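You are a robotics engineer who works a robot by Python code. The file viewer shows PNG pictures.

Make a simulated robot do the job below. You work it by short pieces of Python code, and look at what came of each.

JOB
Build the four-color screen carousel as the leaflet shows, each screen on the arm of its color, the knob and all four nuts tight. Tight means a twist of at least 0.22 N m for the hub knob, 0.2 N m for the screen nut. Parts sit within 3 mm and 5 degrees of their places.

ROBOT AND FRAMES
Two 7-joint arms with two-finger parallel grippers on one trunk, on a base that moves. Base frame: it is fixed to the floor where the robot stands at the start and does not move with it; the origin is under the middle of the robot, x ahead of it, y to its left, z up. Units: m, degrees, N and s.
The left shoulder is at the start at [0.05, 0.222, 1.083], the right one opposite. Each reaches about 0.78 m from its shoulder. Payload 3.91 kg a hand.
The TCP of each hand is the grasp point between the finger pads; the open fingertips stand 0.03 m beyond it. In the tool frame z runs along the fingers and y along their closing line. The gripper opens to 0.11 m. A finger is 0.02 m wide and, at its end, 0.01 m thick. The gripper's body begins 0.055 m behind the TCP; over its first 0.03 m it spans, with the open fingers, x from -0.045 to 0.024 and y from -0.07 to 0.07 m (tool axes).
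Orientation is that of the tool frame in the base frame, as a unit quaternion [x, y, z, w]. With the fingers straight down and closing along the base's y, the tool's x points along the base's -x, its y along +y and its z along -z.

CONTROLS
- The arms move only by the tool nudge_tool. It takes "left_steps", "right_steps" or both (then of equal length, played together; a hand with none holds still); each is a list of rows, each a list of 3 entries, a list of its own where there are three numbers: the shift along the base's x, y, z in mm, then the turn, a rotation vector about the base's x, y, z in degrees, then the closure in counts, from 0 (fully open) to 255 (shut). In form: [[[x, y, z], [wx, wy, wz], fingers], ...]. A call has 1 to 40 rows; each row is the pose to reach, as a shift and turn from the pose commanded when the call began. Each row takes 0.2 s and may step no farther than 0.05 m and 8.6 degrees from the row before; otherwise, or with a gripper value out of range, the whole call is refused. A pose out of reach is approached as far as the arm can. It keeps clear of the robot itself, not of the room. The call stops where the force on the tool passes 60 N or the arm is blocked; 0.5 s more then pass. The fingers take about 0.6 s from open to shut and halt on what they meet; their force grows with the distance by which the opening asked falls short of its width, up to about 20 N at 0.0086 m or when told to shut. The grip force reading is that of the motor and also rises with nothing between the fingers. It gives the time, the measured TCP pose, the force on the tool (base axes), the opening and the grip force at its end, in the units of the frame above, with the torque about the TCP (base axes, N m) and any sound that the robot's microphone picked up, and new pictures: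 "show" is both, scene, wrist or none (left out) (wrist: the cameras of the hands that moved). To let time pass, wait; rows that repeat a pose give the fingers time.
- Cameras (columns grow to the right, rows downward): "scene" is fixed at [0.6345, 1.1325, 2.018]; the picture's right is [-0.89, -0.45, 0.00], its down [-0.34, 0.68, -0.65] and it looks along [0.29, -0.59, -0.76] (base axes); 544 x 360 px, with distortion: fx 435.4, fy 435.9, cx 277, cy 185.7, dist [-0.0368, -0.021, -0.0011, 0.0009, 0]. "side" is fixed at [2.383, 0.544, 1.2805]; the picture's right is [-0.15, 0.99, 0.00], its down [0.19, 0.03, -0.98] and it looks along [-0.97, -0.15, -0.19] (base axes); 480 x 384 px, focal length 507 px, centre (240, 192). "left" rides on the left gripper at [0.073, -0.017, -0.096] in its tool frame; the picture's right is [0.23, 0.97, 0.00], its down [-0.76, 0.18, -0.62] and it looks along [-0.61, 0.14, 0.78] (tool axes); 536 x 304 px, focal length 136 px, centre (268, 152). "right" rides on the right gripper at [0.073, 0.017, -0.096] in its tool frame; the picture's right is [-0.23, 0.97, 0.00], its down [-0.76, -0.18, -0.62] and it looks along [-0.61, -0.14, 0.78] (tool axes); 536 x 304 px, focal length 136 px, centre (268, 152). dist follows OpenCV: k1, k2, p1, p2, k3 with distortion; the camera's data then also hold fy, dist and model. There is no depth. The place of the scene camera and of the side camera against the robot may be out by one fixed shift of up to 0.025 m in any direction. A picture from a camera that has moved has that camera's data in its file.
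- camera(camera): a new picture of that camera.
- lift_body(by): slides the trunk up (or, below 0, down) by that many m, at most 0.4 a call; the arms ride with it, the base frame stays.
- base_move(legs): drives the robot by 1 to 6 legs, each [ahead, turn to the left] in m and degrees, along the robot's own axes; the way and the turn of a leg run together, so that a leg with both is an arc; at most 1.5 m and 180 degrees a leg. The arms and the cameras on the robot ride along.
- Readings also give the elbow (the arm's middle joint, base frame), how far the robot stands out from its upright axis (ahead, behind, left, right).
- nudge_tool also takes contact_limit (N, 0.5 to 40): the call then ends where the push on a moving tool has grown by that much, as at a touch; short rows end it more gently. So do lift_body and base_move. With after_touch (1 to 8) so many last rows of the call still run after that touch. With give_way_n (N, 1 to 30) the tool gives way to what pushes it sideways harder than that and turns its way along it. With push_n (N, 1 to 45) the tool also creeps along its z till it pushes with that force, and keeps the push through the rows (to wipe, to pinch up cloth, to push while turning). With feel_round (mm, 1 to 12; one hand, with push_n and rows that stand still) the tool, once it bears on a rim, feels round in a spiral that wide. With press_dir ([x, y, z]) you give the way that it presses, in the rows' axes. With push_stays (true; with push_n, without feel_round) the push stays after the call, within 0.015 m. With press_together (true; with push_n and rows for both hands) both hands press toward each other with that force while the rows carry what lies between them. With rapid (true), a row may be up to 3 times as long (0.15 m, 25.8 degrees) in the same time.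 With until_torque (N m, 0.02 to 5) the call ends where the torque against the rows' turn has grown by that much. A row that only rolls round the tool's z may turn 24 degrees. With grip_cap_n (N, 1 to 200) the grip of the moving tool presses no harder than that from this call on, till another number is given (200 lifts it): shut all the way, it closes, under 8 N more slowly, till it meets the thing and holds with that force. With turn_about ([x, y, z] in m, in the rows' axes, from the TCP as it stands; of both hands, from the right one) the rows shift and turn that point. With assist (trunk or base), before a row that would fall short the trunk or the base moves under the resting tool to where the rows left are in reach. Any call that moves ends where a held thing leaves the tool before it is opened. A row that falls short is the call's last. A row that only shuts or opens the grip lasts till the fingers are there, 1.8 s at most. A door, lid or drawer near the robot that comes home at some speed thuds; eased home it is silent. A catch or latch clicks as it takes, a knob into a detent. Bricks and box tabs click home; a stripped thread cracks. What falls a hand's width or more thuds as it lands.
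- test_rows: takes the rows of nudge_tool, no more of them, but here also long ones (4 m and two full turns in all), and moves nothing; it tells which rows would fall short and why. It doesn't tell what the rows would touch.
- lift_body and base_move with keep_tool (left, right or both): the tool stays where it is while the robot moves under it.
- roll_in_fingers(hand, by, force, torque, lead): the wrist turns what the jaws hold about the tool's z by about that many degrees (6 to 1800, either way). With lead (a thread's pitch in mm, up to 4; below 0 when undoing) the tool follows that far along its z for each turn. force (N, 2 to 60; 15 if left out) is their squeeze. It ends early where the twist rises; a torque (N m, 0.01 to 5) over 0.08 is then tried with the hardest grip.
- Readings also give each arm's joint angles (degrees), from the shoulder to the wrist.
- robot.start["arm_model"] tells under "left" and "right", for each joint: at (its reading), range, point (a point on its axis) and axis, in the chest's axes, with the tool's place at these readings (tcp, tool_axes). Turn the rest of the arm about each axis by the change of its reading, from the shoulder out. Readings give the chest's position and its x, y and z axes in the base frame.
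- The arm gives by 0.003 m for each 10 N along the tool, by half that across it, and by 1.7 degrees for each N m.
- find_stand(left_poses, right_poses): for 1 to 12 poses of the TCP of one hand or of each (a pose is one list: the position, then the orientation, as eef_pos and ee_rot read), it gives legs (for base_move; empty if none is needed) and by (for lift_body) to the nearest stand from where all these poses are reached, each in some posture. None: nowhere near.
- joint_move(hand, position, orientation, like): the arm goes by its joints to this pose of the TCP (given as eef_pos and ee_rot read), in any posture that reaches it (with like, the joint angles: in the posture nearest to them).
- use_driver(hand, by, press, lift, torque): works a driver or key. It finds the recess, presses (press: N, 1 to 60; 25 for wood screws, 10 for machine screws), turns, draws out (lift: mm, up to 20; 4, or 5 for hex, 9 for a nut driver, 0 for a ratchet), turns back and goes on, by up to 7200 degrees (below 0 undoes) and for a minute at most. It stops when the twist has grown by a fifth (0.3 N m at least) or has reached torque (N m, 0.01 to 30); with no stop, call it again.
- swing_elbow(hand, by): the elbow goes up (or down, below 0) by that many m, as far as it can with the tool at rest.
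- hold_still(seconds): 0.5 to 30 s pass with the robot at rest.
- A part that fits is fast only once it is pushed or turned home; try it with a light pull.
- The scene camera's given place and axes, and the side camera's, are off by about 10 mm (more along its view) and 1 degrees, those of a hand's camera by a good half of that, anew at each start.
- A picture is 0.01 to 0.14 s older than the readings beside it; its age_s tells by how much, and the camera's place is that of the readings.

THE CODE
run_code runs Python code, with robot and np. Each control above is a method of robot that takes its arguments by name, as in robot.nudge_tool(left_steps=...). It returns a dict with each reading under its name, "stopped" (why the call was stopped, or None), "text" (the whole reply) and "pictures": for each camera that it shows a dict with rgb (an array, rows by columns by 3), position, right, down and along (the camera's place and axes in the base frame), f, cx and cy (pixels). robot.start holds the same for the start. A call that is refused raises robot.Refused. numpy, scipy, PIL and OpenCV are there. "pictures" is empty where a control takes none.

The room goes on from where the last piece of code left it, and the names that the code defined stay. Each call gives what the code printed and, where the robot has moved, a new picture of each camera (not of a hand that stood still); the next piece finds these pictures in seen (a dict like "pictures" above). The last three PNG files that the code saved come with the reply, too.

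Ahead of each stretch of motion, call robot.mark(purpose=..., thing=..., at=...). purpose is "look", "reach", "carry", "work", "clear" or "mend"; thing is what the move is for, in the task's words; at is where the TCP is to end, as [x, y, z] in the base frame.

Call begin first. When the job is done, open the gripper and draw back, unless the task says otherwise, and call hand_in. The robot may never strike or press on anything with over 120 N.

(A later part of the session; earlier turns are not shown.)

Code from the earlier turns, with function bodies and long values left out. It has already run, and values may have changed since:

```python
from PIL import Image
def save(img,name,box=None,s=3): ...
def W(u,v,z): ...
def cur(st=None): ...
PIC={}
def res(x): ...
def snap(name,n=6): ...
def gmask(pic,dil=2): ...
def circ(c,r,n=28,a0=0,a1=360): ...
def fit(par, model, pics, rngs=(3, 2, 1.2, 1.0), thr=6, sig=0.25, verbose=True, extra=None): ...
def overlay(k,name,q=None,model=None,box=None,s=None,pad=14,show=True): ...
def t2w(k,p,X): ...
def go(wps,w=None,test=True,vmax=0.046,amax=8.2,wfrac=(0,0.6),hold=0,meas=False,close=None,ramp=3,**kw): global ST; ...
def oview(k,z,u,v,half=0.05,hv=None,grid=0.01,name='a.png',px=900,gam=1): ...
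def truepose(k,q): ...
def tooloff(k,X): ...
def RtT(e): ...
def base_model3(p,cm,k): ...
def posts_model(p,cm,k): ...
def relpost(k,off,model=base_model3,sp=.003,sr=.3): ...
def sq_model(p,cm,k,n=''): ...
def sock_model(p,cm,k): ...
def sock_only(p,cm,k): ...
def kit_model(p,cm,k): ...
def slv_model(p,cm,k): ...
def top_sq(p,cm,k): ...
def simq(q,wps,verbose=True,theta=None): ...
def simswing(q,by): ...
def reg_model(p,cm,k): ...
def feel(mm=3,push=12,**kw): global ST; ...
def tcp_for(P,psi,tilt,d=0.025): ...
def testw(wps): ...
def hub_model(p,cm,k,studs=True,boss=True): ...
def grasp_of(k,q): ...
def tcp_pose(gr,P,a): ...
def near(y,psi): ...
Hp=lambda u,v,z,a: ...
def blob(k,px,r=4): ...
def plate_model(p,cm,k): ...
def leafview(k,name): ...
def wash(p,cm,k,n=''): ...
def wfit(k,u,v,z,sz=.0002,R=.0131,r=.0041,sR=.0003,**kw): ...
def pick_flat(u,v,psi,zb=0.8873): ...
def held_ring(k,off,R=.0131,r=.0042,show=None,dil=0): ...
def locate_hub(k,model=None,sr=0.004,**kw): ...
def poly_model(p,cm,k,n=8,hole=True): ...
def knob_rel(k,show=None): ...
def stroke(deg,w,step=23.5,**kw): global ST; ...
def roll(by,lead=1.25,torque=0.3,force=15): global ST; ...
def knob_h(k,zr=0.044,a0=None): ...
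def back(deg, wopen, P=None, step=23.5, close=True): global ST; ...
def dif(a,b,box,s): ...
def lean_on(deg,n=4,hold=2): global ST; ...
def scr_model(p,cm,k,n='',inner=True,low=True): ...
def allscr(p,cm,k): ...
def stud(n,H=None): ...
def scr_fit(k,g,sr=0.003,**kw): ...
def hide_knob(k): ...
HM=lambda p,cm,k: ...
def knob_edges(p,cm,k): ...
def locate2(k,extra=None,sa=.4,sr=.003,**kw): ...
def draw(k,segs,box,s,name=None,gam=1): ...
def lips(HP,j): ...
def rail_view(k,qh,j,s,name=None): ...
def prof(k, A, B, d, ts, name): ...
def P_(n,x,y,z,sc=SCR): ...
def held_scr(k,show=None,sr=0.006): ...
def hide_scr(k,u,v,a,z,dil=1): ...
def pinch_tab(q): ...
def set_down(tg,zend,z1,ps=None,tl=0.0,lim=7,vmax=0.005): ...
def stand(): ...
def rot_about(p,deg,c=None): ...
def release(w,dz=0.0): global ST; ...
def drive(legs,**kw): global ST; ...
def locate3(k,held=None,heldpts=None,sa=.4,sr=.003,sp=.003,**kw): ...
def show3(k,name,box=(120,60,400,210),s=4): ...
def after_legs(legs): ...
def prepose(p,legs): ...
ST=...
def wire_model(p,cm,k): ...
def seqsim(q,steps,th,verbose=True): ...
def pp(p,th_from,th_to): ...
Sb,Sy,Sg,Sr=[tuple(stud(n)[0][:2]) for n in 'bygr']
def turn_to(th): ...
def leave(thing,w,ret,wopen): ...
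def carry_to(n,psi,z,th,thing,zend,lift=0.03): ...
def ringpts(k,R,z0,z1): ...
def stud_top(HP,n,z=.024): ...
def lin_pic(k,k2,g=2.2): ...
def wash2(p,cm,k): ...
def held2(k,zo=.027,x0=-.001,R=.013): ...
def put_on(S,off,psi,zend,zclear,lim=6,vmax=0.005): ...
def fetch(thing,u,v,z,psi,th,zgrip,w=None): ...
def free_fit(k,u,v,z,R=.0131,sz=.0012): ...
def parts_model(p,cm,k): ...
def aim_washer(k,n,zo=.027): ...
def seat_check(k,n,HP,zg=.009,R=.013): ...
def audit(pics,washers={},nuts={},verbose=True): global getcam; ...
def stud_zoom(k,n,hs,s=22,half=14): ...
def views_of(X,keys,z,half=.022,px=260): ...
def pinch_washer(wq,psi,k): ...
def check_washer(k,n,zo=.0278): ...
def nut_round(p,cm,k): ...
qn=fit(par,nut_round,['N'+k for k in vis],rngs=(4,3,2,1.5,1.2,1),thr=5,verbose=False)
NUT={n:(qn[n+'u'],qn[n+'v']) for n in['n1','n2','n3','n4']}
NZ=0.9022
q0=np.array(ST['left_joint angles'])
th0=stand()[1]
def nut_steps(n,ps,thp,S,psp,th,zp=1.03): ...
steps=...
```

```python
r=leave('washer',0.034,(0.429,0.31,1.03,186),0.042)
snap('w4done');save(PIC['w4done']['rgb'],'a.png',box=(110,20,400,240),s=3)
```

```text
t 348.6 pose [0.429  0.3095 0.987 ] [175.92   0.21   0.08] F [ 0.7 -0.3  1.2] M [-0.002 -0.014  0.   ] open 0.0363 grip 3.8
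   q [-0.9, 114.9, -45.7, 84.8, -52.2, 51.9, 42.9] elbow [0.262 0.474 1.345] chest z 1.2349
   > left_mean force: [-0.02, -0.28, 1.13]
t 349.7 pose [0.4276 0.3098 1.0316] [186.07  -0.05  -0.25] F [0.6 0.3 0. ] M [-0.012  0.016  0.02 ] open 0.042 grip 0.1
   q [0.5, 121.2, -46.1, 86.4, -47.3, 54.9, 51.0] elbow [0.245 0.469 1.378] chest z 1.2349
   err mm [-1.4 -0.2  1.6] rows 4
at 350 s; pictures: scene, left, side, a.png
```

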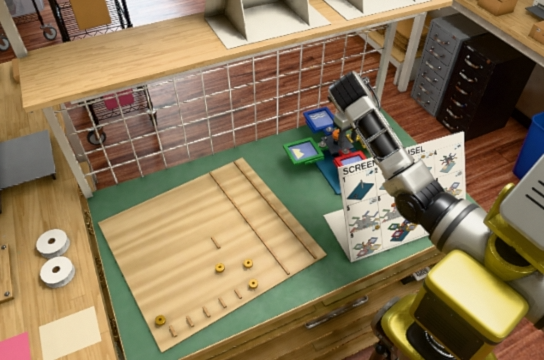

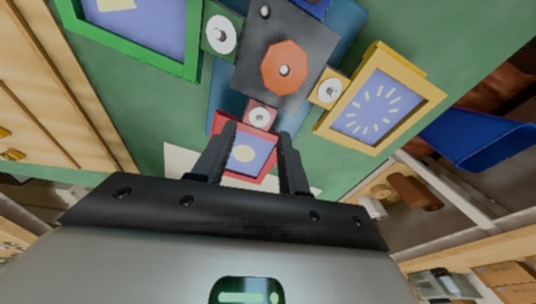

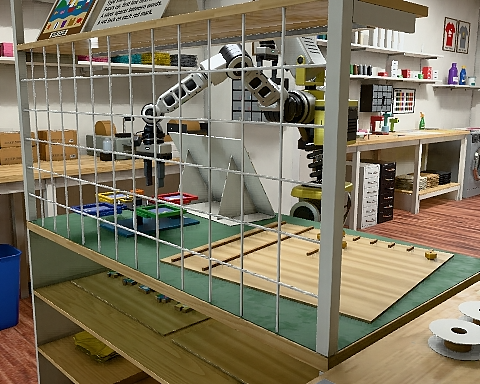

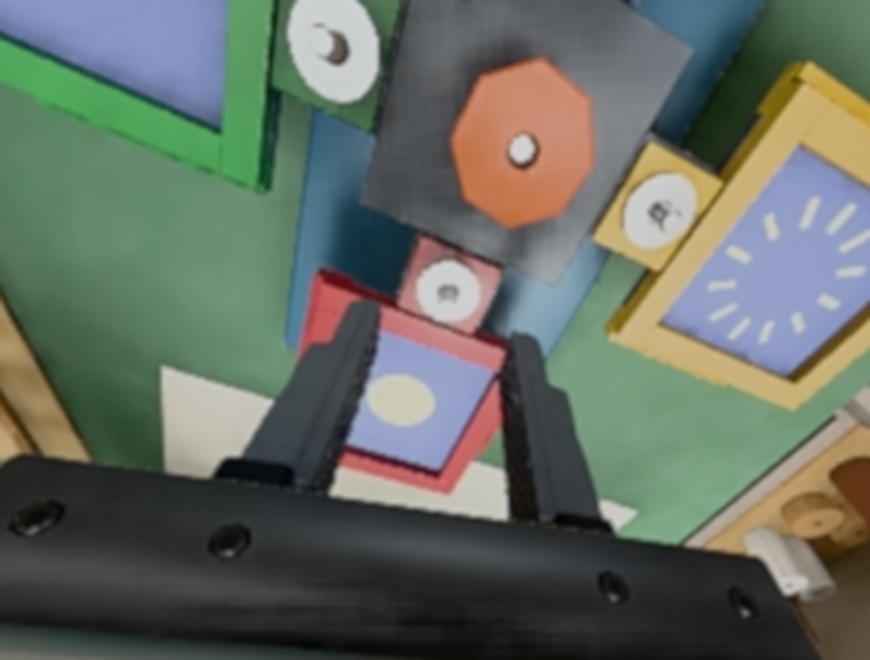

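```python
q0=np.array(ST['left_joint angles'],float)
Sg,Sr,Sy,Sb=[tuple(stud(n)[0][:2]) for n in 'gryb']
print(NUT)
print('--- no swing')
q,th=seqsim(q0,nut_steps(list(NUT)[0],283,-36,Sg,300,-74),-76.3)
print('--- swing')
q,th=seqsim(q0,[('swing',-0.09)]+nut_steps(list(NUT)[0],283,-36,Sg,295,-74),-76.3)
```

```text
{'n1': (np.float64(0.14142873150042648), np.float64(1.0593240459080615)), 'n2': (np.float64(0.22389845327352742), np.float64(0.8570433935999574)), 'n3': (np.float64(0.2015332591768922), np.float64(0.7771233403368437)), 'n4': (np.float64(0.1341940996092006), np.float64(0.7903353092467623))}
--- no swing
-- turn to -36
(0.141, 1.059, 0.945, 283.0, 0.0) [  45.  111. -131.   52.   -7.   53.   39.] err 0.000 0.0 elbow [0.036 0.841 1.293] clear 0.317
(0.141, 1.059, 0.922, 283.0, 0.0) [  50.  108. -138.   50.   -4.   52.   38.] err 0.000 0.0 elbow [0.041 0.842 1.275] clear 0.317
(0.141, 1.059, 0.955, 283.0, 0.0) [  42.  113. -128.   53.   -8.   54.   40.] err 0.000 0.0 elbow [0.034 0.84  1.3  ] clear 0.317
(0.369, 0.829, 1.03, 338.0, 0.0) [-23. 123. -46.  67. -17.  55. 137.] err 0.000 0.0 elbow [0.14  0.734 1.368] clear 0.302
-- turn to -74
(0.493, 0.366, 1.0, 300.0, 0.0) [-27. 120. -43.  66. -18.  52. 137.] err 0.000 0.0 elbow [0.262 0.431 1.35 ] clear 0.177
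(0.493, 0.366, 0.997, 200.0, 0.0) [ -9. 111. -41.  66. -43.  58.  50.] err 0.000 0.0 elbow [0.267 0.48  1.326] clear 0.162
(0.493, 0.366, 0.997, 100.0, 0.0) [  6. 106. -45.  66. -57.  64. -45.] err 0.000 0.0 elbow [0.268 0.504 1.303] clear 0.147
(0.493, 0.366, 1.04, 110.0, 0.0) [  6. 111. -44.  67. -54.  68. -36.] err 0.000 0.0 elbow [0.26  0.505 1.328] clear 0.157
--- swing
swing [ 49. 107. -65.  86. -78.  76.  63.] -0.09
-- turn to -36
(0.141, 1.059, 0.945, 283.0, 0.0) [  72.  121. -124.   52.  -47.   60.   56.] err 0.000 0.0 elbow [-0.022  0.861  1.267] clear 0.317
(0.141, 1.059, 0.922, 283.0, 0.0) [  77.  119. -130.   50.  -47.   58.   55.] err 0.000 0.0 elbow [-0.017  0.861  1.252] clear 0.317
(0.141, 1.059, 0.955, 283.0, 0.0) [  69.  121. -122.   53.  -47.   61.   56.] err 0.000 0.0 elbow [-0.024  0.861  1.274] clear 0.317
(0.369, 0.829, 1.03, 333.0, 0.0) [ 27. 104. -52.  67. -69.  74. 154.] err 0.000 0.0 elbow [0.09  0.814 1.292] clear 0.314
-- turn to -74
(0.493, 0.366, 1.0, 295.0, 0.0) [ 27. 102. -55.  66. -68.  70. 153.] err 0.000 0.0 elbow [0.267 0.522 1.28 ] clear 0.131
(0.493, 0.366, 0.997, 195.0, 0.0) [ 32. 101. -58.  66. -71.  71.  54.] err 0.000 0.0 elbow [0.267 0.524 1.273] clear 0.126
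(0.493, 0.366, 0.997, 95.0, 0.0) [ 37. 100. -61.  66. -72.  72. -46.] err 0.000 0.0 elbow [0.267 0.526 1.269] clear 0.123
(0.493, 0.366, 1.04, 105.0, 0.0) [ 38. 103. -56.  67. -74.  79. -35.] err 0.000 0.0 elbow [0.263 0.533 1.281] clear 0.129
at 350 s; pictures: none, as the robot has not moved
```

```python
def nut_steps2(n,ps,thp,S,psp,th,zp=1.03,endpsi=None):
    e=psp-150 if endpsi is None else endpsi
    return [('turn',thp),(*NUT[n],0.945,ps),(*NUT[n],0.922,ps),(*NUT[n],0.955,ps),pp((*S,zp,psp),thp,th),('turn',th),(*S,1.0,psp),(*S,0.997,psp-150),(*S,0.997,psp-300),(*S,0.997,e),(*S,1.04,e)]
for sw in (0,1):
    print('========',sw)
    q=q0.copy();th=-76.3
    if sw: q=simswing(q,-0.09)
    q,th=seqsim(q,nut_steps2('n1',283,-36,Sg,300,-74),th)
    q,th=seqsim(q,nut_steps2('n2',208,-40,Sr,283,-76),th)
    q,th=seqsim(q,nut_steps2('n3',181,-38,Sy,290,-84,1.045),th)
    q,th=seqsim(q,nut_steps2('n4',195,-36,Sb,310,-87),th)
```

```text
-92.  95. -35.  32.   7.] err 0.000 0.0 elbow [0.072 0.787 1.37 ] clear 0.300
(0.224, 0.857, 0.922, 208.0, 0.0) [ 20. 119. -93.  93. -35.  30.   7.] err 0.000 0.0 elbow [0.081 0.791 1.354] clear 0.306
(0.224, 0.857, 0.955, 208.0, 0.0) [ 19. 124. -91.  96. -35.  33.   7.] err 0.000 0.0 elbow [0.067 0.786 1.377] clear 0.306
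(0.363, 0.725, 1.03, 319.0, 0.0) [-31. 139. -51.  86.   3.  44. 115.] err 0.000 0.0 elbow [0.166 0.639 1.412] clear 0.264
-- turn to -76
(0.429, 0.31, 1.0, 283.0, 0.0) [-34. 136. -48.  85.   3.  41. 115.] err 0.000 0.0 elbow [0.23  0.355 1.394] clear 0.183
(0.429, 0.31, 0.997, 133.0, 0.0) [ -6. 118. -44.  85. -47.  50.  -3.] err 0.000 0.0 elbow [0.255 0.461 1.361] clear 0.177
(0.429, 0.31, 0.997, -17.0, 0.0) [  17.  109.  -51.   85.  -66.   61. -144.] err 0.000 0.0 elbow [0.261 0.505 1.319] clear 0.159
(0.429, 0.31, 0.997, 133.0, 0.0) [ -5. 118. -44.  85. -48.  51.  -2.] err 0.000 0.0 elbow [0.255 0.463 1.359] clear 0.160
(0.429, 0.31, 1.04, 133.0, 0.0) [ -2. 123. -45.  86. -45.  55.  -3.] err 0.000 0.0 elbow [0.242 0.468 1.383] clear 0.187
-- turn to -38
(0.202, 0.777, 0.945, 181.0, 0.0) [  5. 127. -76. 113. -47.  22.   2.] err 0.000 0.0 elbow [0.082 0.765 1.397] clear 0.285
(0.202, 0.777, 0.922, 181.0, 0.0) [  2. 123. -76. 111. -48.  19.   4.] err 0.000 0.0 elbow [0.096 0.767 1.38 ] clear 0.293
(0.202, 0.777, 0.955, 181.0, 0.0) [  6. 128. -77. 114. -46.  23.   1.] err 0.000 0.0 elbow [0.076 0.764 1.404] clear 0.295
(0.386, 0.821, 1.045, 336.0, 0.0) [-38. 131. -55.  63.  11.  58. 120.] err 0.000 0.0 elbow [0.177 0.674 1.37 ] clear 0.272
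-- turn to -84
(0.484, 0.246, 1.0, 290.0, 0.0) [-44. 127. -50.  63.  11.  54. 120.] err 0.000 0.0 elbow [0.245 0.293 1.345] clear 0.175
(0.484, 0.246, 0.997, 140.0, 0.0) [-19. 113. -41.  62. -32.  57.  -7.] err 0.000 0.0 elbow [0.268 0.372 1.33 ] clear 0.163
(0.484, 0.246, 0.997, -10.0, 0.0) [   5.  105.  -44.   63.  -56.   65. -148.] err 0.000 0.0 elbow [0.276 0.413 1.298] clear 0.141
(0.484, 0.246, 0.997, 140.0, 0.0) [-18. 113. -41.  62. -33.  57.  -7.] err 0.000 0.0 elbow [0.268 0.374 1.329] clear 0.141
(0.484, 0.246, 1.04, 140.0, 0.0) [-14. 118. -44.  63. -31.  61.  -8.] err 0.000 0.0 elbow [0.258 0.376 1.354] clear 0.171
-- turn to -36
(0.134, 0.79, 0.945, 195.0, 0.0) [ -0. 131. -83. 122. -31.  10.  -3.] err 0.000 0.0 elbow [0.072 0.759 1.415] clear 0.313
(0.134, 0.79, 0.922, 195.0, 0.0) [ -3. 127. -82. 121. -32.   7.  -2.] err 0.000 0.0 elbow [0.087 0.765 1.396] clear 0.312
(0.134, 0.79, 0.955, 195.0, 0.0) [  1. 133. -83. 123. -32.  12.  -3.] err 0.000 0.0 elbow [0.065 0.756 1.423] clear 0.317
(0.345, 0.959, 1.03, 361.0, 0.0) [-49. 113. -62.  36.  24.  72. 131.] err 0.000 0.0 elbow [0.161 0.749 1.293] clear 0.282
-- turn to -87
(0.548, 0.302, 1.0, 310.0, 0.0) [-56. 110. -54.  34.  23.  69. 131.] err 0.000 0.0 elbow [0.272 0.315 1.275] clear 0.123
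(0.548, 0.302, 0.997, 160.0, 0.0) [-38. 105. -47.  34.  -5.  68. -11.] err 0.000 0.0 elbow [0.277 0.344 1.277] clear 0.124
(0.548, 0.302, 0.997, 10.0, 0.0) [ -18.  101.  -45.   34.  -27.   70. -154.] err 0.000 0.0 elbow [0.28  0.368 1.271] clear 0.120
(0.548, 0.302, 0.997, 160.0, 0.0) [-38. 105. -46.  34.  -5.  68. -11.] err 0.000 0.0 elbow [0.277 0.345 1.277] clear 0.120
(0.548, 0.302, 1.04, 160.0, 0.0) [-30. 110. -57.  36.  -2.  71. -12.] err 0.000 0.0 elbow [0.272 0.342 1.303] clear 0.135
======== 1
swing [ 49. 107. -65.  86. -78.  76.  63.] -0.09
-- turn to -36
(0.141, 1.059, 0.945, 283.0, 0.0) [  72.  121. -124.   52.  -47.   60.   56.] err 0.000 0.0 elbow [-0.022  0.861  1.267] clear 0.317
(0.141, 1.059, 0.922, 283.0, 0.0) [  77.  119. -130.   50.  -47.   58.   55.] err 0.000 0.0 elbow [-0.017  0.861  1.252] clear 0.317
(0.141, 1.059, 0.955, 283.0, 0.0) [  69.  121. -122.   53.  -47.   61.   56.] err 0.000 0.0 elbow [-0.024  0.861  1.274] clear 0.317
(0.369, 0.829, 1.03, 338.0, 0.0) [ 26. 104. -51.  67. -68.  74. 159.] err 0.000 0.0 elbow [0.09  0.813 1.293] clear 0.314
-- turn to -74
(0.493, 0.366, 1.0, 300.0, 0.0) [ 26. 102. -54.  66. -68.  70. 158.] err 0.000 0.0 elbow [0.267 0.521 1.281] clear 0.132
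(0.493, 0.366, 0.997, 150.0, 0.0) [ 34. 101. -59.  66. -71.  72.   9.] err 0.000 0.0 elbow [0.267 0.525 1.272] clear 0.125
(0.493, 0.366, 0.997, 0.0, 0.0) [  40.  100.  -63.   66.  -73.   73. -140.] err 0.000 0.0 elbow [0.267 0.527 1.267] clear 0.122
(0.493, 0.366, 0.997, 150.0, 0.0) [ 34. 101. -59.  66. -71.  72.   9.] err 0.000 0.0 elbow [0.267 0.525 1.272] clear 0.122
(0.493, 0.366, 1.04, 150.0, 0.0) [ 35. 103. -54.  67. -73.  78.  10.] err 0.000 0.0 elbow [0.263 0.532 1.284] clear 0.131
-- turn to -40
(0.224, 0.857, 0.945, 208.0, 0.0) [ 41. 124. -99.  95. -57.  41.  21.] err 0.000 0.0 elbow [0.031 0.818 1.346] clear 0.301
(0.224, 0.857, 0.922, 208.0, 0.0) [  41.  120. -102.   93.  -57.   38.   21.] err 0.000 0.0 elbow [0.042 0.819 1.333] clear 0.306
(0.224, 0.857, 0.955, 208.0, 0.0) [ 40. 125. -98.  96. -57.  42.  21.] err 0.000 0.0 elbow [0.026 0.817 1.351] clear 0.306
(0.363, 0.725, 1.03, 319.0, 0.0) [ -4. 123. -45.  86. -43.  53. 146.] err 0.000 0.0 elbow [0.124 0.739 1.382] clear 0.281
-- turn to -76
(0.429, 0.31, 1.0, 283.0, 0.0) [ -7. 119. -44.  85. -45.  50. 147.] err 0.000 0.0 elbow [0.253 0.458 1.365] clear 0.179
(0.429, 0.31, 0.997, 133.0, 0.0) [ 17. 109. -51.  85. -66.  61.   6.] err 0.000 0.0 elbow [0.261 0.504 1.319] clear 0.160
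(0.429, 0.31, 0.997, -17.0, 0.0) [  30.  106.  -58.   85.  -72.   66. -142.] err 0.000 0.0 elbow [0.263 0.518 1.299] clear 0.145
(0.429, 0.31, 0.997, 133.0, 0.0) [ 17. 109. -51.  85. -66.  61.   6.] err 0.000 0.0 elbow [0.261 0.505 1.319] clear 0.146
(0.429, 0.31, 1.04, 133.0, 0.0) [ 19. 113. -48.  86. -64.  66.   6.] err 0.000 0.0 elbow [0.253 0.511 1.338] clear 0.167
-- turn to -38
(0.202, 0.777, 0.945, 181.0, 0.0) [ 22. 125. -83. 113. -66.  31.  15.] err 0.000 0.0 elbow [0.049 0.798 1.379] clear 0.285
(0.202, 0.777, 0.922, 181.0, 0.0) [ 20. 121. -84. 111. -68.  28.  18.] err 0.000 0.0 elbow [0.063 0.799 1.364] clear 0.293
(0.202, 0.777, 0.955, 181.0, 0.0) [ 23. 127. -83. 114. -65.  32.  15.] err 0.000 0.0 elbow [0.042 0.797 1.385] clear 0.295
(0.386, 0.821, 1.045, 336.0, 0.0) [-19. 121. -47.  63. -21.  60. 137.] err 0.000 0.0 elbow [0.144 0.731 1.365] clear 0.295
-- turn to -84
(0.484, 0.246, 1.0, 290.0, 0.0) [-25. 117. -42.  63. -23.  55. 138.] err 0.000 0.0 elbow [0.263 0.356 1.34 ] clear 0.169
(0.484, 0.246, 0.997, 140.0, 0.0) [  0. 106. -42.  62. -53.  64.   1.] err 0.000 0.0 elbow [0.275 0.407 1.304] clear 0.145
(0.484, 0.246, 0.997, -10.0, 0.0) [  17.  102.  -49.   63.  -63.   68. -145.] err 0.000 0.0 elbow [0.278 0.423 1.284] clear 0.130
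(0.484, 0.246, 0.997, 140.0, 0.0) [  1. 106. -43.  62. -53.  64.   1.] err 0.000 0.0 elbow [0.275 0.408 1.304] clear 0.131
(0.484, 0.246, 1.04, 140.0, 0.0) [  3. 111. -43.  63. -51.  68.   1.] err 0.000 0.0 elbow [0.268 0.411 1.328] clear 0.154
-- turn to -36
(0.134, 0.79, 0.945, 195.0, 0.0) [  8. 130. -86. 122. -53.  14.  16.] err 0.000 0.0 elbow [0.052 0.776 1.412] clear 0.316
(0.134, 0.79, 0.922, 195.0, 0.0) [  4. 126. -85. 121. -55.  10.  18.] err 0.000 0.0 elbow [0.072 0.777 1.394] clear 0.312
(0.134, 0.79, 0.955, 195.0, 0.0) [ 10. 132. -86. 123. -53.  16.  15.] err 0.000 0.0 elbow [0.043 0.775 1.418] clear 0.317
(0.345, 0.959, 1.03, 361.0, 0.0) [-34. 109. -56.  36.   2.  70. 137.] err 0.000 0.0 elbow [0.144 0.767 1.298] clear 0.295
-- turn to -87
(0.548, 0.302, 1.0, 310.0, 0.0) [-40. 106. -48.  34.  -0.  68. 138.] err 0.000 0.0 elbow [0.276 0.34  1.28 ] clear 0.127
(0.548, 0.302, 0.997, 160.0, 0.0) [-21. 101. -45.  34. -25.  69.  -5.] err 0.000 0.0 elbow [0.279 0.366 1.272] clear 0.121
(0.548, 0.302, 0.997, 10.0, 0.0) [  -4.   99.  -48.   34.  -40.   72. -151.] err 0.000 0.0 elbow [0.281 0.38  1.264] clear 0.115
(0.548, 0.302, 0.997, 160.0, 0.0) [-21. 101. -45.  34. -25.  69.  -5.] err 0.000 0.0 elbow [0.28  0.366 1.272] clear 0.115
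(0.548, 0.302, 1.04, 160.0, 0.0) [-16. 107. -53.  36. -21.  72.  -6.] err 0.000 0.0 elbow [0.275 0.364 1.299] clear 0.132
at 350 s; pictures: none, as the robot has not moved
```

```python
r=fetch('screen nut',*NUT['n1'],0.945,283,-36,0.9216,w=0.042)
snap('n1h');save(PIC['n1h']['rgb'],'a.png',box=(200,70,330,200),s=7)
```

```text
t 352.1 pose [0.3385 0.7677 1.0312] [226.22  -0.02  -0.23] F [-1.   0.3  0. ] M [-0.014  0.002  0.   ] open 0.042 grip 0.1
   q [0.6, 121.2, -46.2, 86.4, -47.3, 54.9, 50.9] elbow [0.096 0.774 1.377] chest z 1.2349
   stand (array([-0.2406,  0.419 ]), -36.0)
(0.21, 0.957, 0.997, 263.126, 0.0) [ 23. 123. -94.  78. -27.  48.  46.] err 0.000 0.0 elbow [0.036 0.813 1.368] clear 0.317
(0.141, 1.059, 0.945, 283.0, 0.0) [  46.  112. -131.   52.   -9.   53.   40.] err 0.000 0.0 elbow [0.033 0.842 1.292] clear 0.317
t 354.4 pose [0.1416 1.0584 0.9469] [282.91   0.25  -0.03] F [ 0.5  1.  -0.2] M [ 0.016  0.012 -0.02 ] open 0.042 grip 0.1
   q [45.3, 111.6, -130.9, 51.9, -7.6, 53.7, 39.6] elbow [0.034 0.842 1.293] chest z 1.235
   err mm [ 0.2 -0.9  1.9] rows 10
at 354 s; pictures: scene, right, left, side, a.png
```

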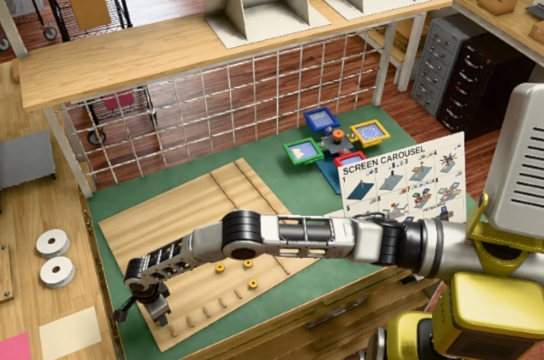

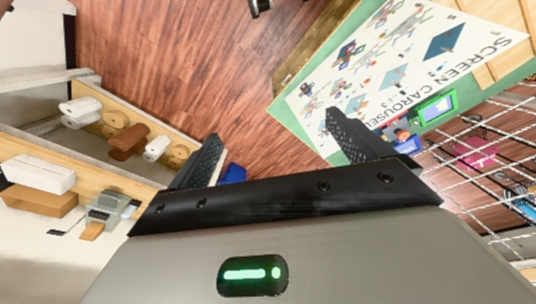

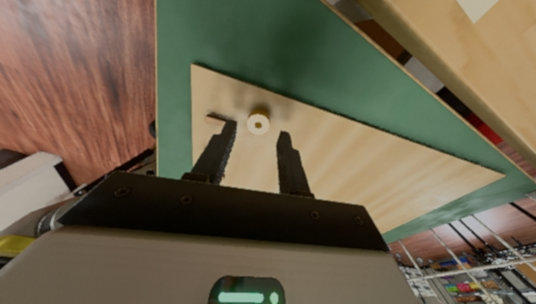

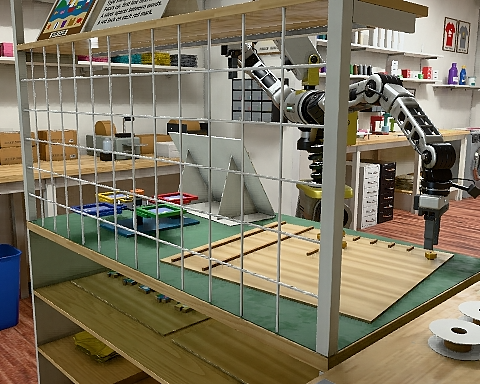

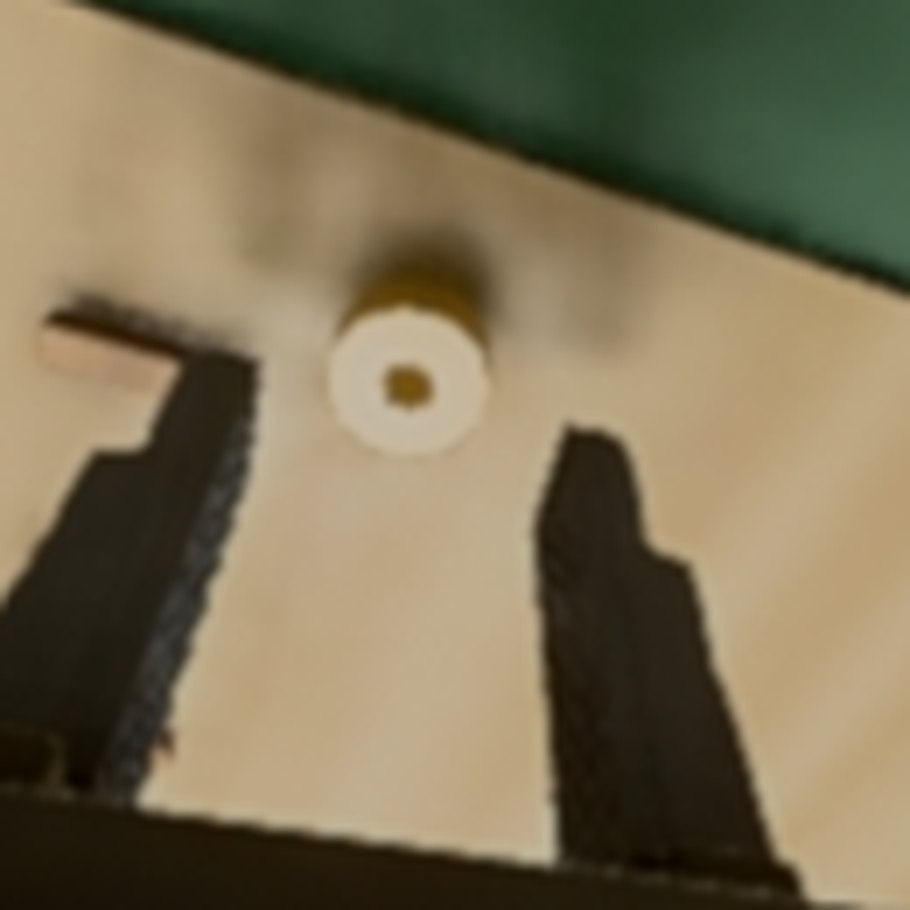

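```python
def nut_fit(k,u,v,z,a,sz=.0008,sp=.004,rngs=(4,3,2,1.5,1.2,1),h=.0106):
    PIC[k]['mask']=gmask(PIC[k],1);PIC[k].pop('vis12',None)
    def m(p,cm,kk): return [circ((p['u'],p['v'],p['z']),p['R'],40),circ((p['u'],p['v'],p['z']),p['r'],16)]
    w=fit(dict(u=(u,sp),v=(v,sp),z=(z,sz),R=(.01315,.0002),r=(.0039,.0003)),m,[k],rngs=rngs,thr=3)
    print('   in tool',tooloff(k,[w['u'],w['v'],w['z']]).round(4));return w
w=nut_fit('n1h',*NUT['n1'],NZ,13)
im1=overlay('n1h',None,box=(236,100,282,146),s=14)
im2=oview('n1h',NZ,w['u'],w['v'],half=.02,grid=0,name=None,px=644)
Image.fromarray(np.hstack([im1,im2[:644,:644]])).save('a.png')
oview('n1h',0.891,w['u'],w['v'],half=.07,name='b.png');
```

```text
u=0.1404(0.0001)  v=1.0601(0.0004)  z=0.9016(0.0007)  R=0.0128(0.0001)  r=0.0038(0.0001)
   n1h n 56 / 56 med|e| 0.13 
   in tool [ 0.0021 -0.0008  0.0453]
at 354 s; pictures: a.png, b.png
```

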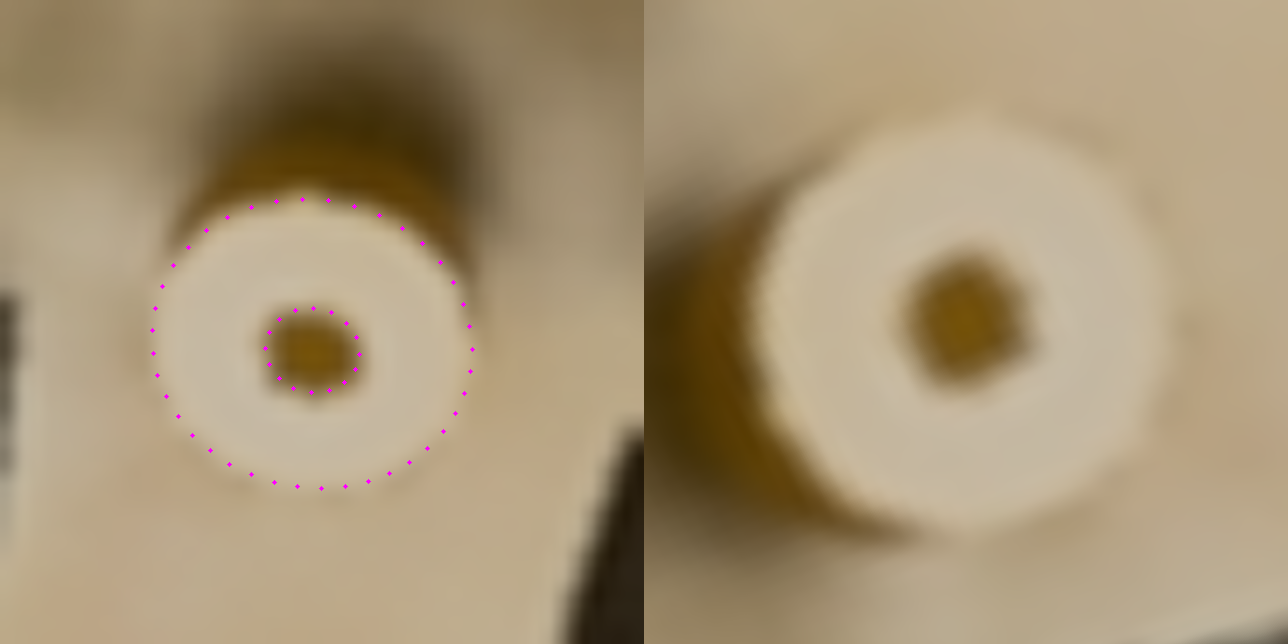

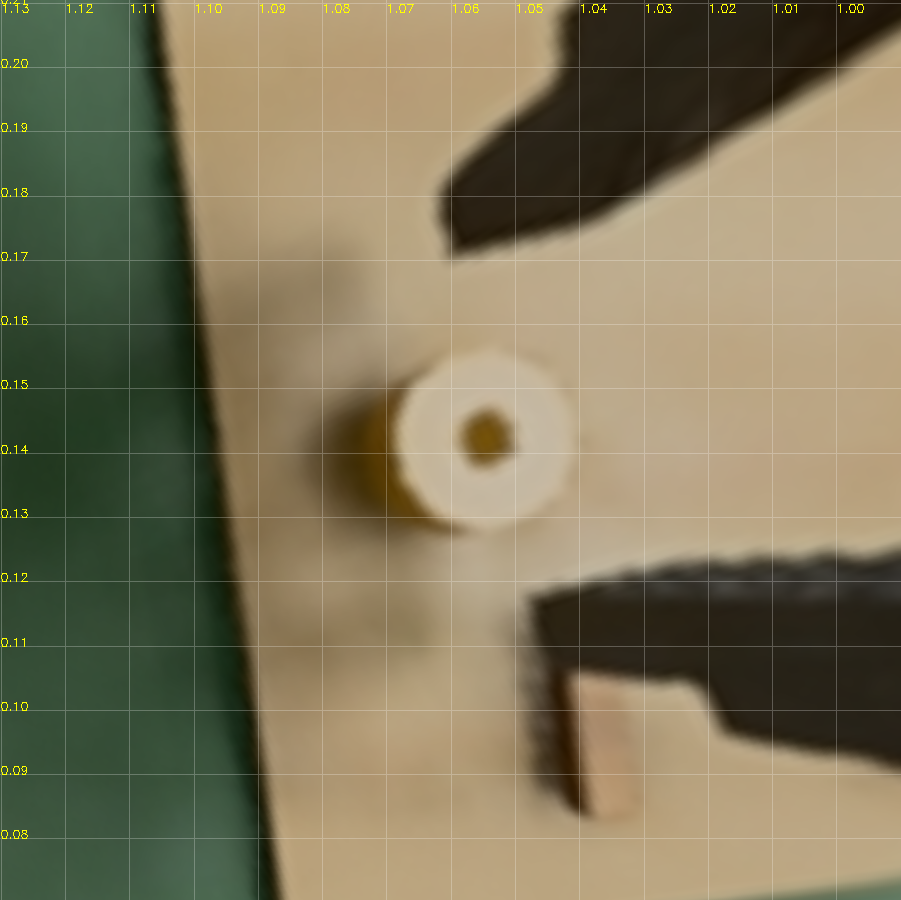

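```python
c=cur()
r=go([(w['u'],w['v'],0.934,283),(w['u'],w['v'],0.9228,283)],w=0.035,meas=True,vmax=0.02,close=0.0)
snap('n1g');save(PIC['n1g']['rgb'],'a.png',box=(200,90,330,200),s=7)
```

```text
t 355.9 pose [0.1406 1.0602 0.9225] [283.01  -0.13   0.22] F [-0.9 -0.8  0.3] M [0.032 0.024 0.01 ] open 0.0251 grip 20.0
   q [51.6, 108.5, -139.2, 49.4, -4.9, 51.7, 38.1] elbow [0.041 0.843 1.273] chest z 1.2349
   > left_mean force: [0.31, -0.22, 0.21]
   err mm [ 0.2  0.1 -0.3] rows 5
at 356 s; pictures: scene, left, side, a.png
```

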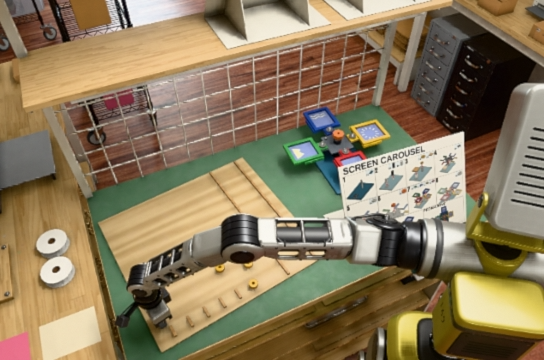

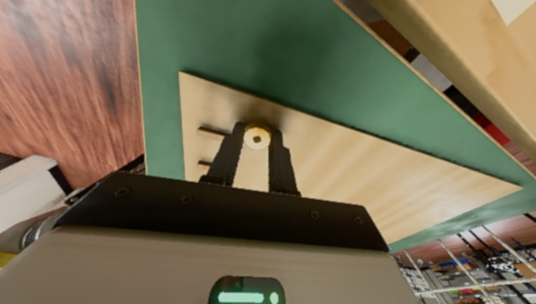

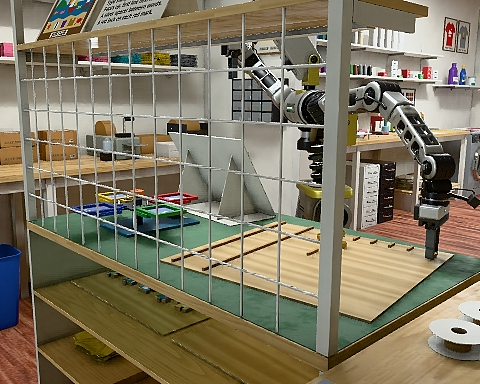

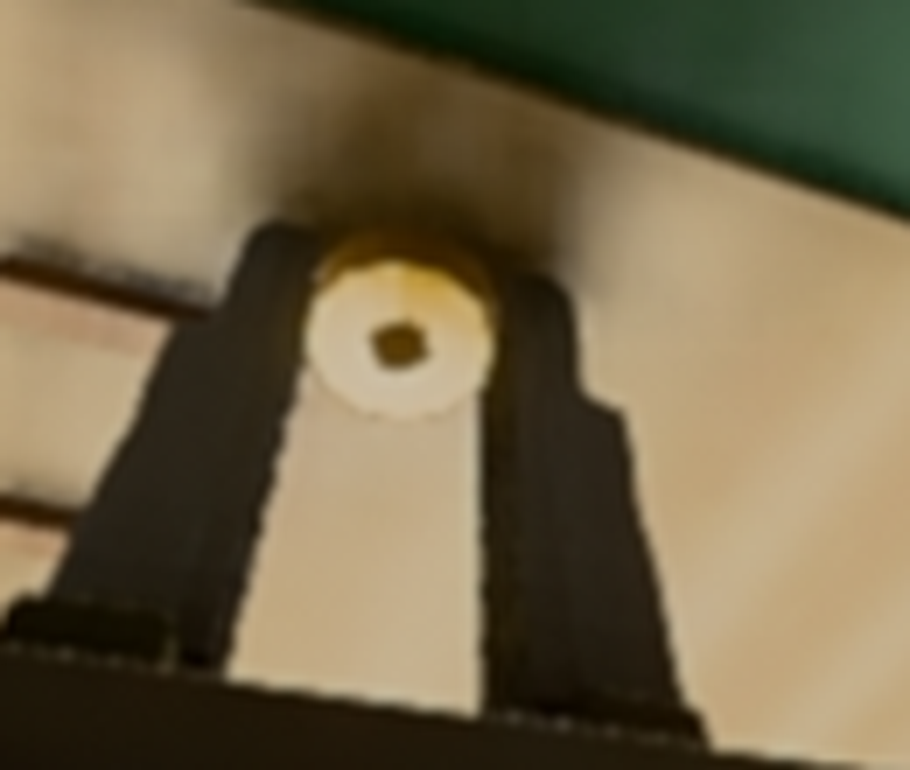

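```python
wn=nut_fit('n1g',w['u'],w['v'],0.9019,13,sz=.0005,sp=.002,rngs=(2,1.5,1.2,1))
ok=carry_to('g',308,1.03,-74,'screen nut',0.9985)
def held_nut(k,zo,x0=0):
    lin_pic(k,k+'l');f=t2w(k,{},[x0,0,zo])
    def m(p,cm,kk): return [circ((p['u'],p['v'],p['z']),p['R'],40),circ((p['u'],p['v'],p['z']),p['r'],16)]
    w=fit(dict(u=(f[0],.002),v=(f[1],.002),z=(f[2],.0001),R=(.013,.0005),r=(.0039,.0004)),m,[k+'l'],rngs=(1.5,1.2,1),thr=4)
    return tooloff(k,[w['u'],w['v'],w['z']]),overlay(k+'l',None,box=(234,114,280,160),s=14)
def aim_nut(k,n,zo=.0205):
    snap(k);off,im=held_nut(k,zo);qh,HP=locate3(k,heldpts=ringpts(k,.0145,zo,zo+.013),sp=.005,rngs=(5,4,3,2,1.2,1),verbose=False);show3(k,'a.png',box=(110,20,400,210));Image.fromarray(im).save('b.png')
    S=stud_top(HP,n);print('hub',np.round([qh['u'],qh['v'],qh['z'],qh['a'],qh['rx'],qh['ry']],4),'held',off.round(4),'stud in tool',tooloff(k,S).round(4));return off,S,qh,HP
if ok: off,S,qh,HP=aim_nut('n1a','g')
```

```text
u=0.1408(0.0001)  v=1.0595(0.0003)  z=0.9017(0.0005)  R=0.0129(0.0001)  r=0.0039(0.0001)
   n1g n 37 / 56 med|e| 0.13 
   in tool [-0.0008 -0.0001  0.0208]
(0.493, 0.366, 1.03, 308.0, 0.0) [-26. 124. -47.  67. -13.  55. 142.] err 0.000 0.0 elbow [0.253 0.423 1.37 ] clear 0.190
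(0.493, 0.366, 0.998, 308.0, 0.0) [-30. 121. -44.  66. -14.  52. 143.] err 0.000 0.0 elbow [0.261 0.423 1.351] clear 0.178
t 358.5 pose [0.3715 0.8278 1.0294] [346.06  -0.26   0.  ] F [ 0.5  0.1 -0.1] M [0.04 0.03 0.06] open 0.0251 grip 19.8
   q [-26.1, 124.3, -46.9, 66.6, -13.1, 55.3, 142.8] elbow [0.146 0.726 1.367] chest z 1.2346
   err mm [ 1.4 -0.7 -0.6] rows 11
t 360.8 pose [0.4936 0.3636 1.0286] [307.82   0.08  -0.08] F [ 0.1  0.7 -0.2] M [-0.048  0.013 -0.01 ] open 0.0251 grip 20.3
   q [-25.4, 124.4, -47.5, 67.2, -13.1, 54.6, 142.5] elbow [0.253 0.425 1.368] chest z 1.2346
   stand (array([-0.239 ,  0.4171]), -74.4)
u=0.4938(0.0001)  v=0.3629(0.0001)  z=1.0081(0.0001)  R=0.0132(0.0001)  r=0.0042(0.0001)
   n1al n 38 / 56 med|e| 0.15 
hub [ 0.4884  0.3073  0.952  -4.0963 -0.0012  0.0031] held [-0.0007 -0.0002  0.0205] stud in tool [0.0034 0.0016 0.0526]
at 361 s; pictures: scene, right, left, side, a.png, b.png
```

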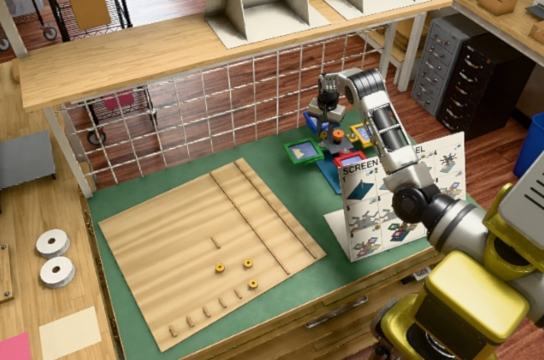

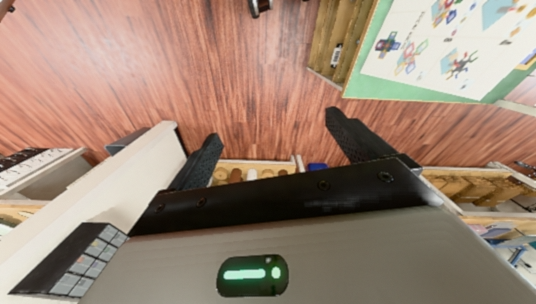

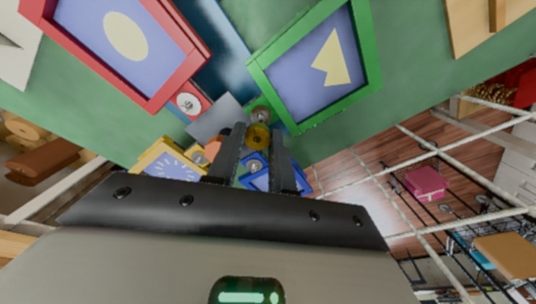

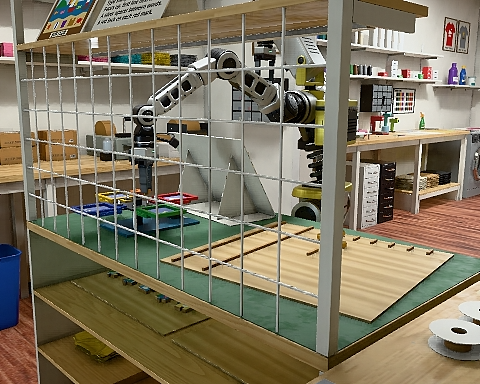

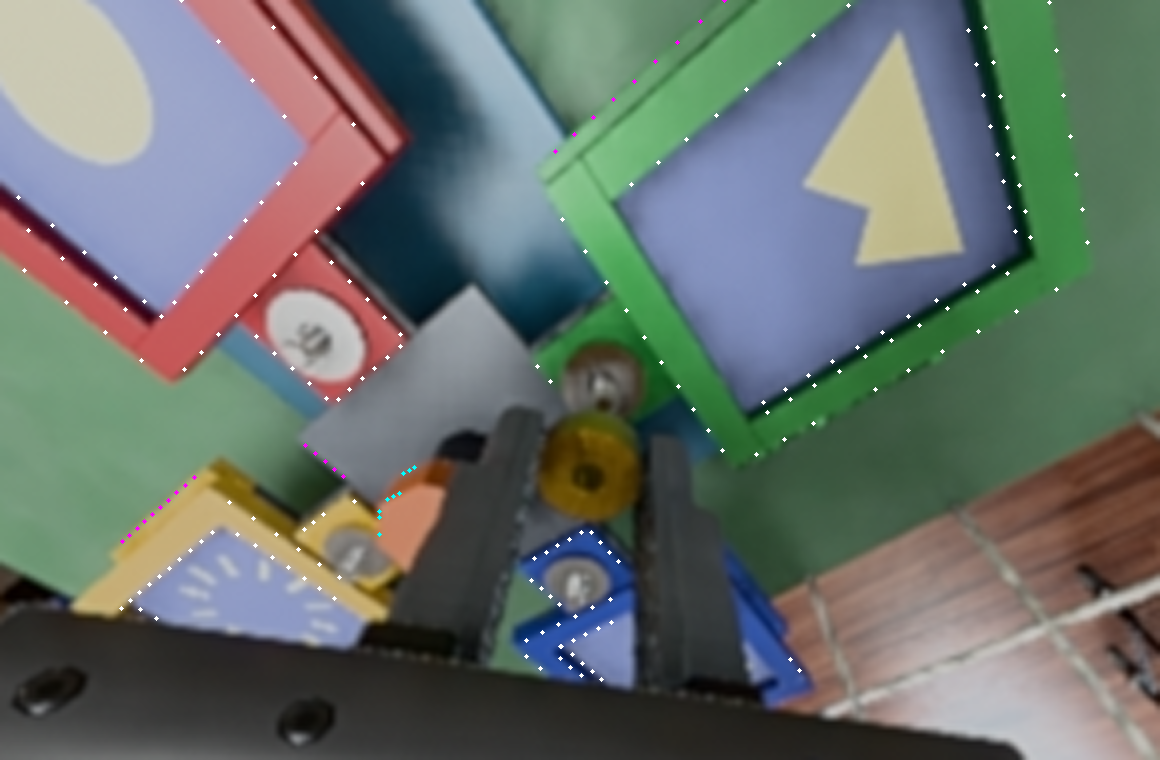

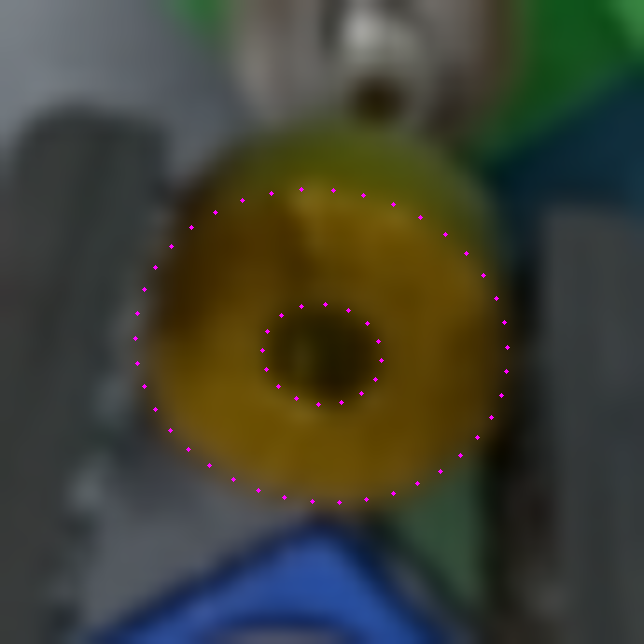

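```python
r=put_on(S,off,308,0.9995,1.0145,lim=7)
snap('n1b');save(PIC['n1b']['rgb'],'a.png',box=(200,90,330,200),s=7)
```

```text
aim 0.4925 0.3678 0.9995
t 362.7 pose [0.4925 0.3666 1.0027] [307.82   0.16  -0.  ] F [-0.6  0.3  5.6] M [0.009 0.07  0.   ] open 0.0246 grip 19.7
   q [-27.7, 121.6, -46.1, 67.2, -13.7, 51.6, 142.3] elbow [0.261 0.422 1.357] chest z 1.2355
   err mm [ 0.  -1.2  3.2] rows 8
at 363 s; pictures: scene, left, side, a.png
```

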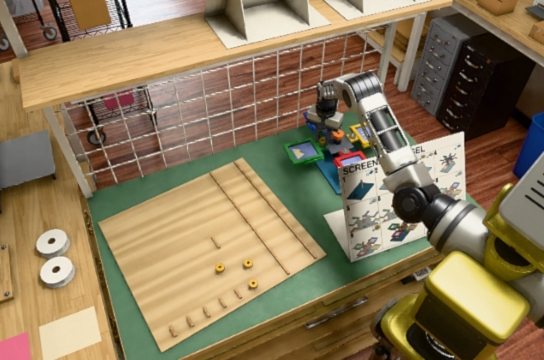

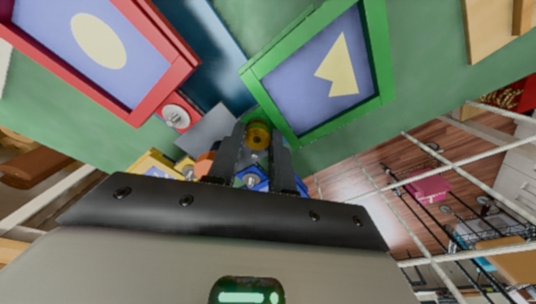

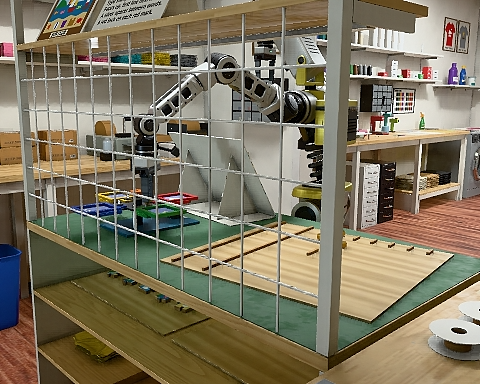

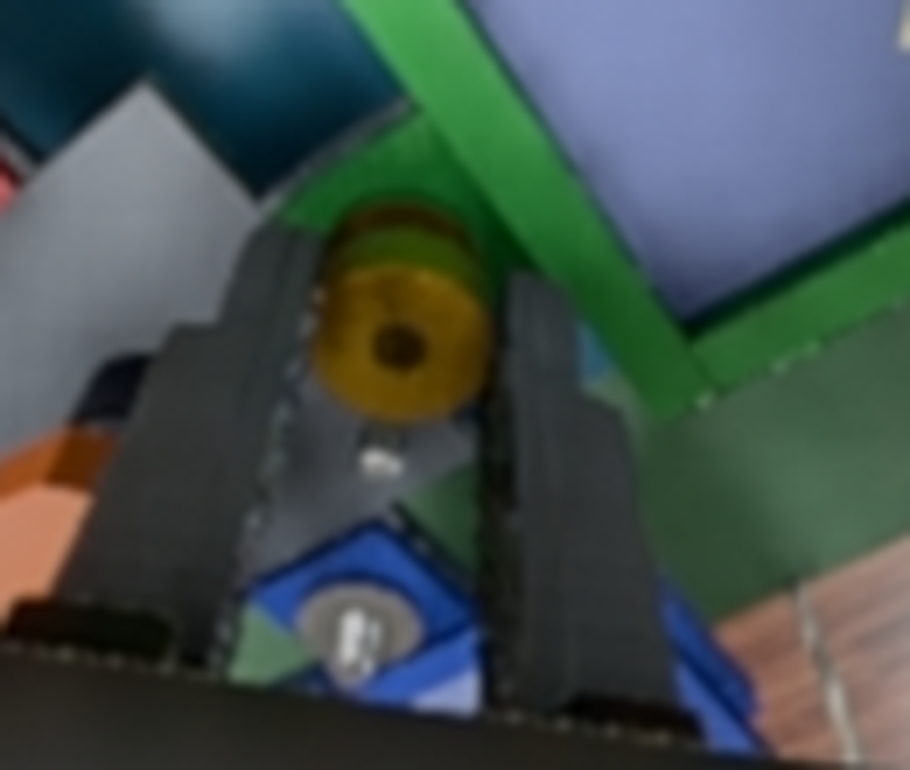

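```python
def nut_state(k,n,zo=.0205,show=False):
    snap(k);off,im=held_nut(k,zo);qh,HP=locate3(k,heldpts=ringpts(k,.0145,zo,zo+.02),sp=.003,rngs=(3,2,1.2,1),verbose=False)
    if show: show3(k,'a.png',box=(110,20,400,210));Image.fromarray(im).save('b.png')
    S=stud_top(HP,n);t=tooloff(k,S);print('  hub',np.round([qh['u'],qh['v'],qh['z'],qh['a'],qh['rx'],qh['ry']],4),'held',off.round(4),'stud top in tool',t.round(4),'TCP over plate',round(t[2]+.024,4));return S,qh
S1,qh=nut_state('n1b','g')
c=cur();robot.mark(purpose='work',thing='screen nut',at=list(W(c[0],c[1],0.9985)))
stroke(300,0.0,push_n=4,until_torque=0.12)
S1,qh=nut_state('n1c','g',show=True)
```

```text
u=0.4931(0.0001)  v=0.3656(0.0001)  z=0.9822(0.0001)  R=0.0131(0.0001)  r=0.0042(0.0001)
   n1bl n 41 / 56 med|e| 0.09 
  hub [ 0.4889  0.3058  0.9522 -4.081  -0.0042  0.001 ] held [-0.0011 -0.0002  0.0205] stud top in tool [-0.001   0.      0.0268] TCP over plate 0.0508
t 366.3 pose [0.4904 0.366  1.0025] [ 7.95  0.14 -0.08] F [-1.5 -0.7  3.1] M [-0.174  0.03   0.05 ] open 0.0243 grip 20.2
   q [18.8, 104.6, -51.6, 67.4, -63.0, 67.2, -134.6] elbow [0.265 0.514 1.294] chest z 1.2354
   turned 299.9 dz mm -0.2
u=0.4916(0.0001)  v=0.3660(0.0001)  z=0.9820(0.0001)  R=0.0133(0.0001)  r=0.0041(0.0001)
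   n1cl n 40 / 56 med|e| 0.14 
  hub [ 0.4868  0.306   0.9533 -4.2853 -0.0022  0.0027] held [-0.0011 -0.0001  0.0205] stud top in tool [-0.0008 -0.0002  0.0254] TCP over plate 0.0494
at 366 s; pictures: scene, left, side, a.png, b.png
```

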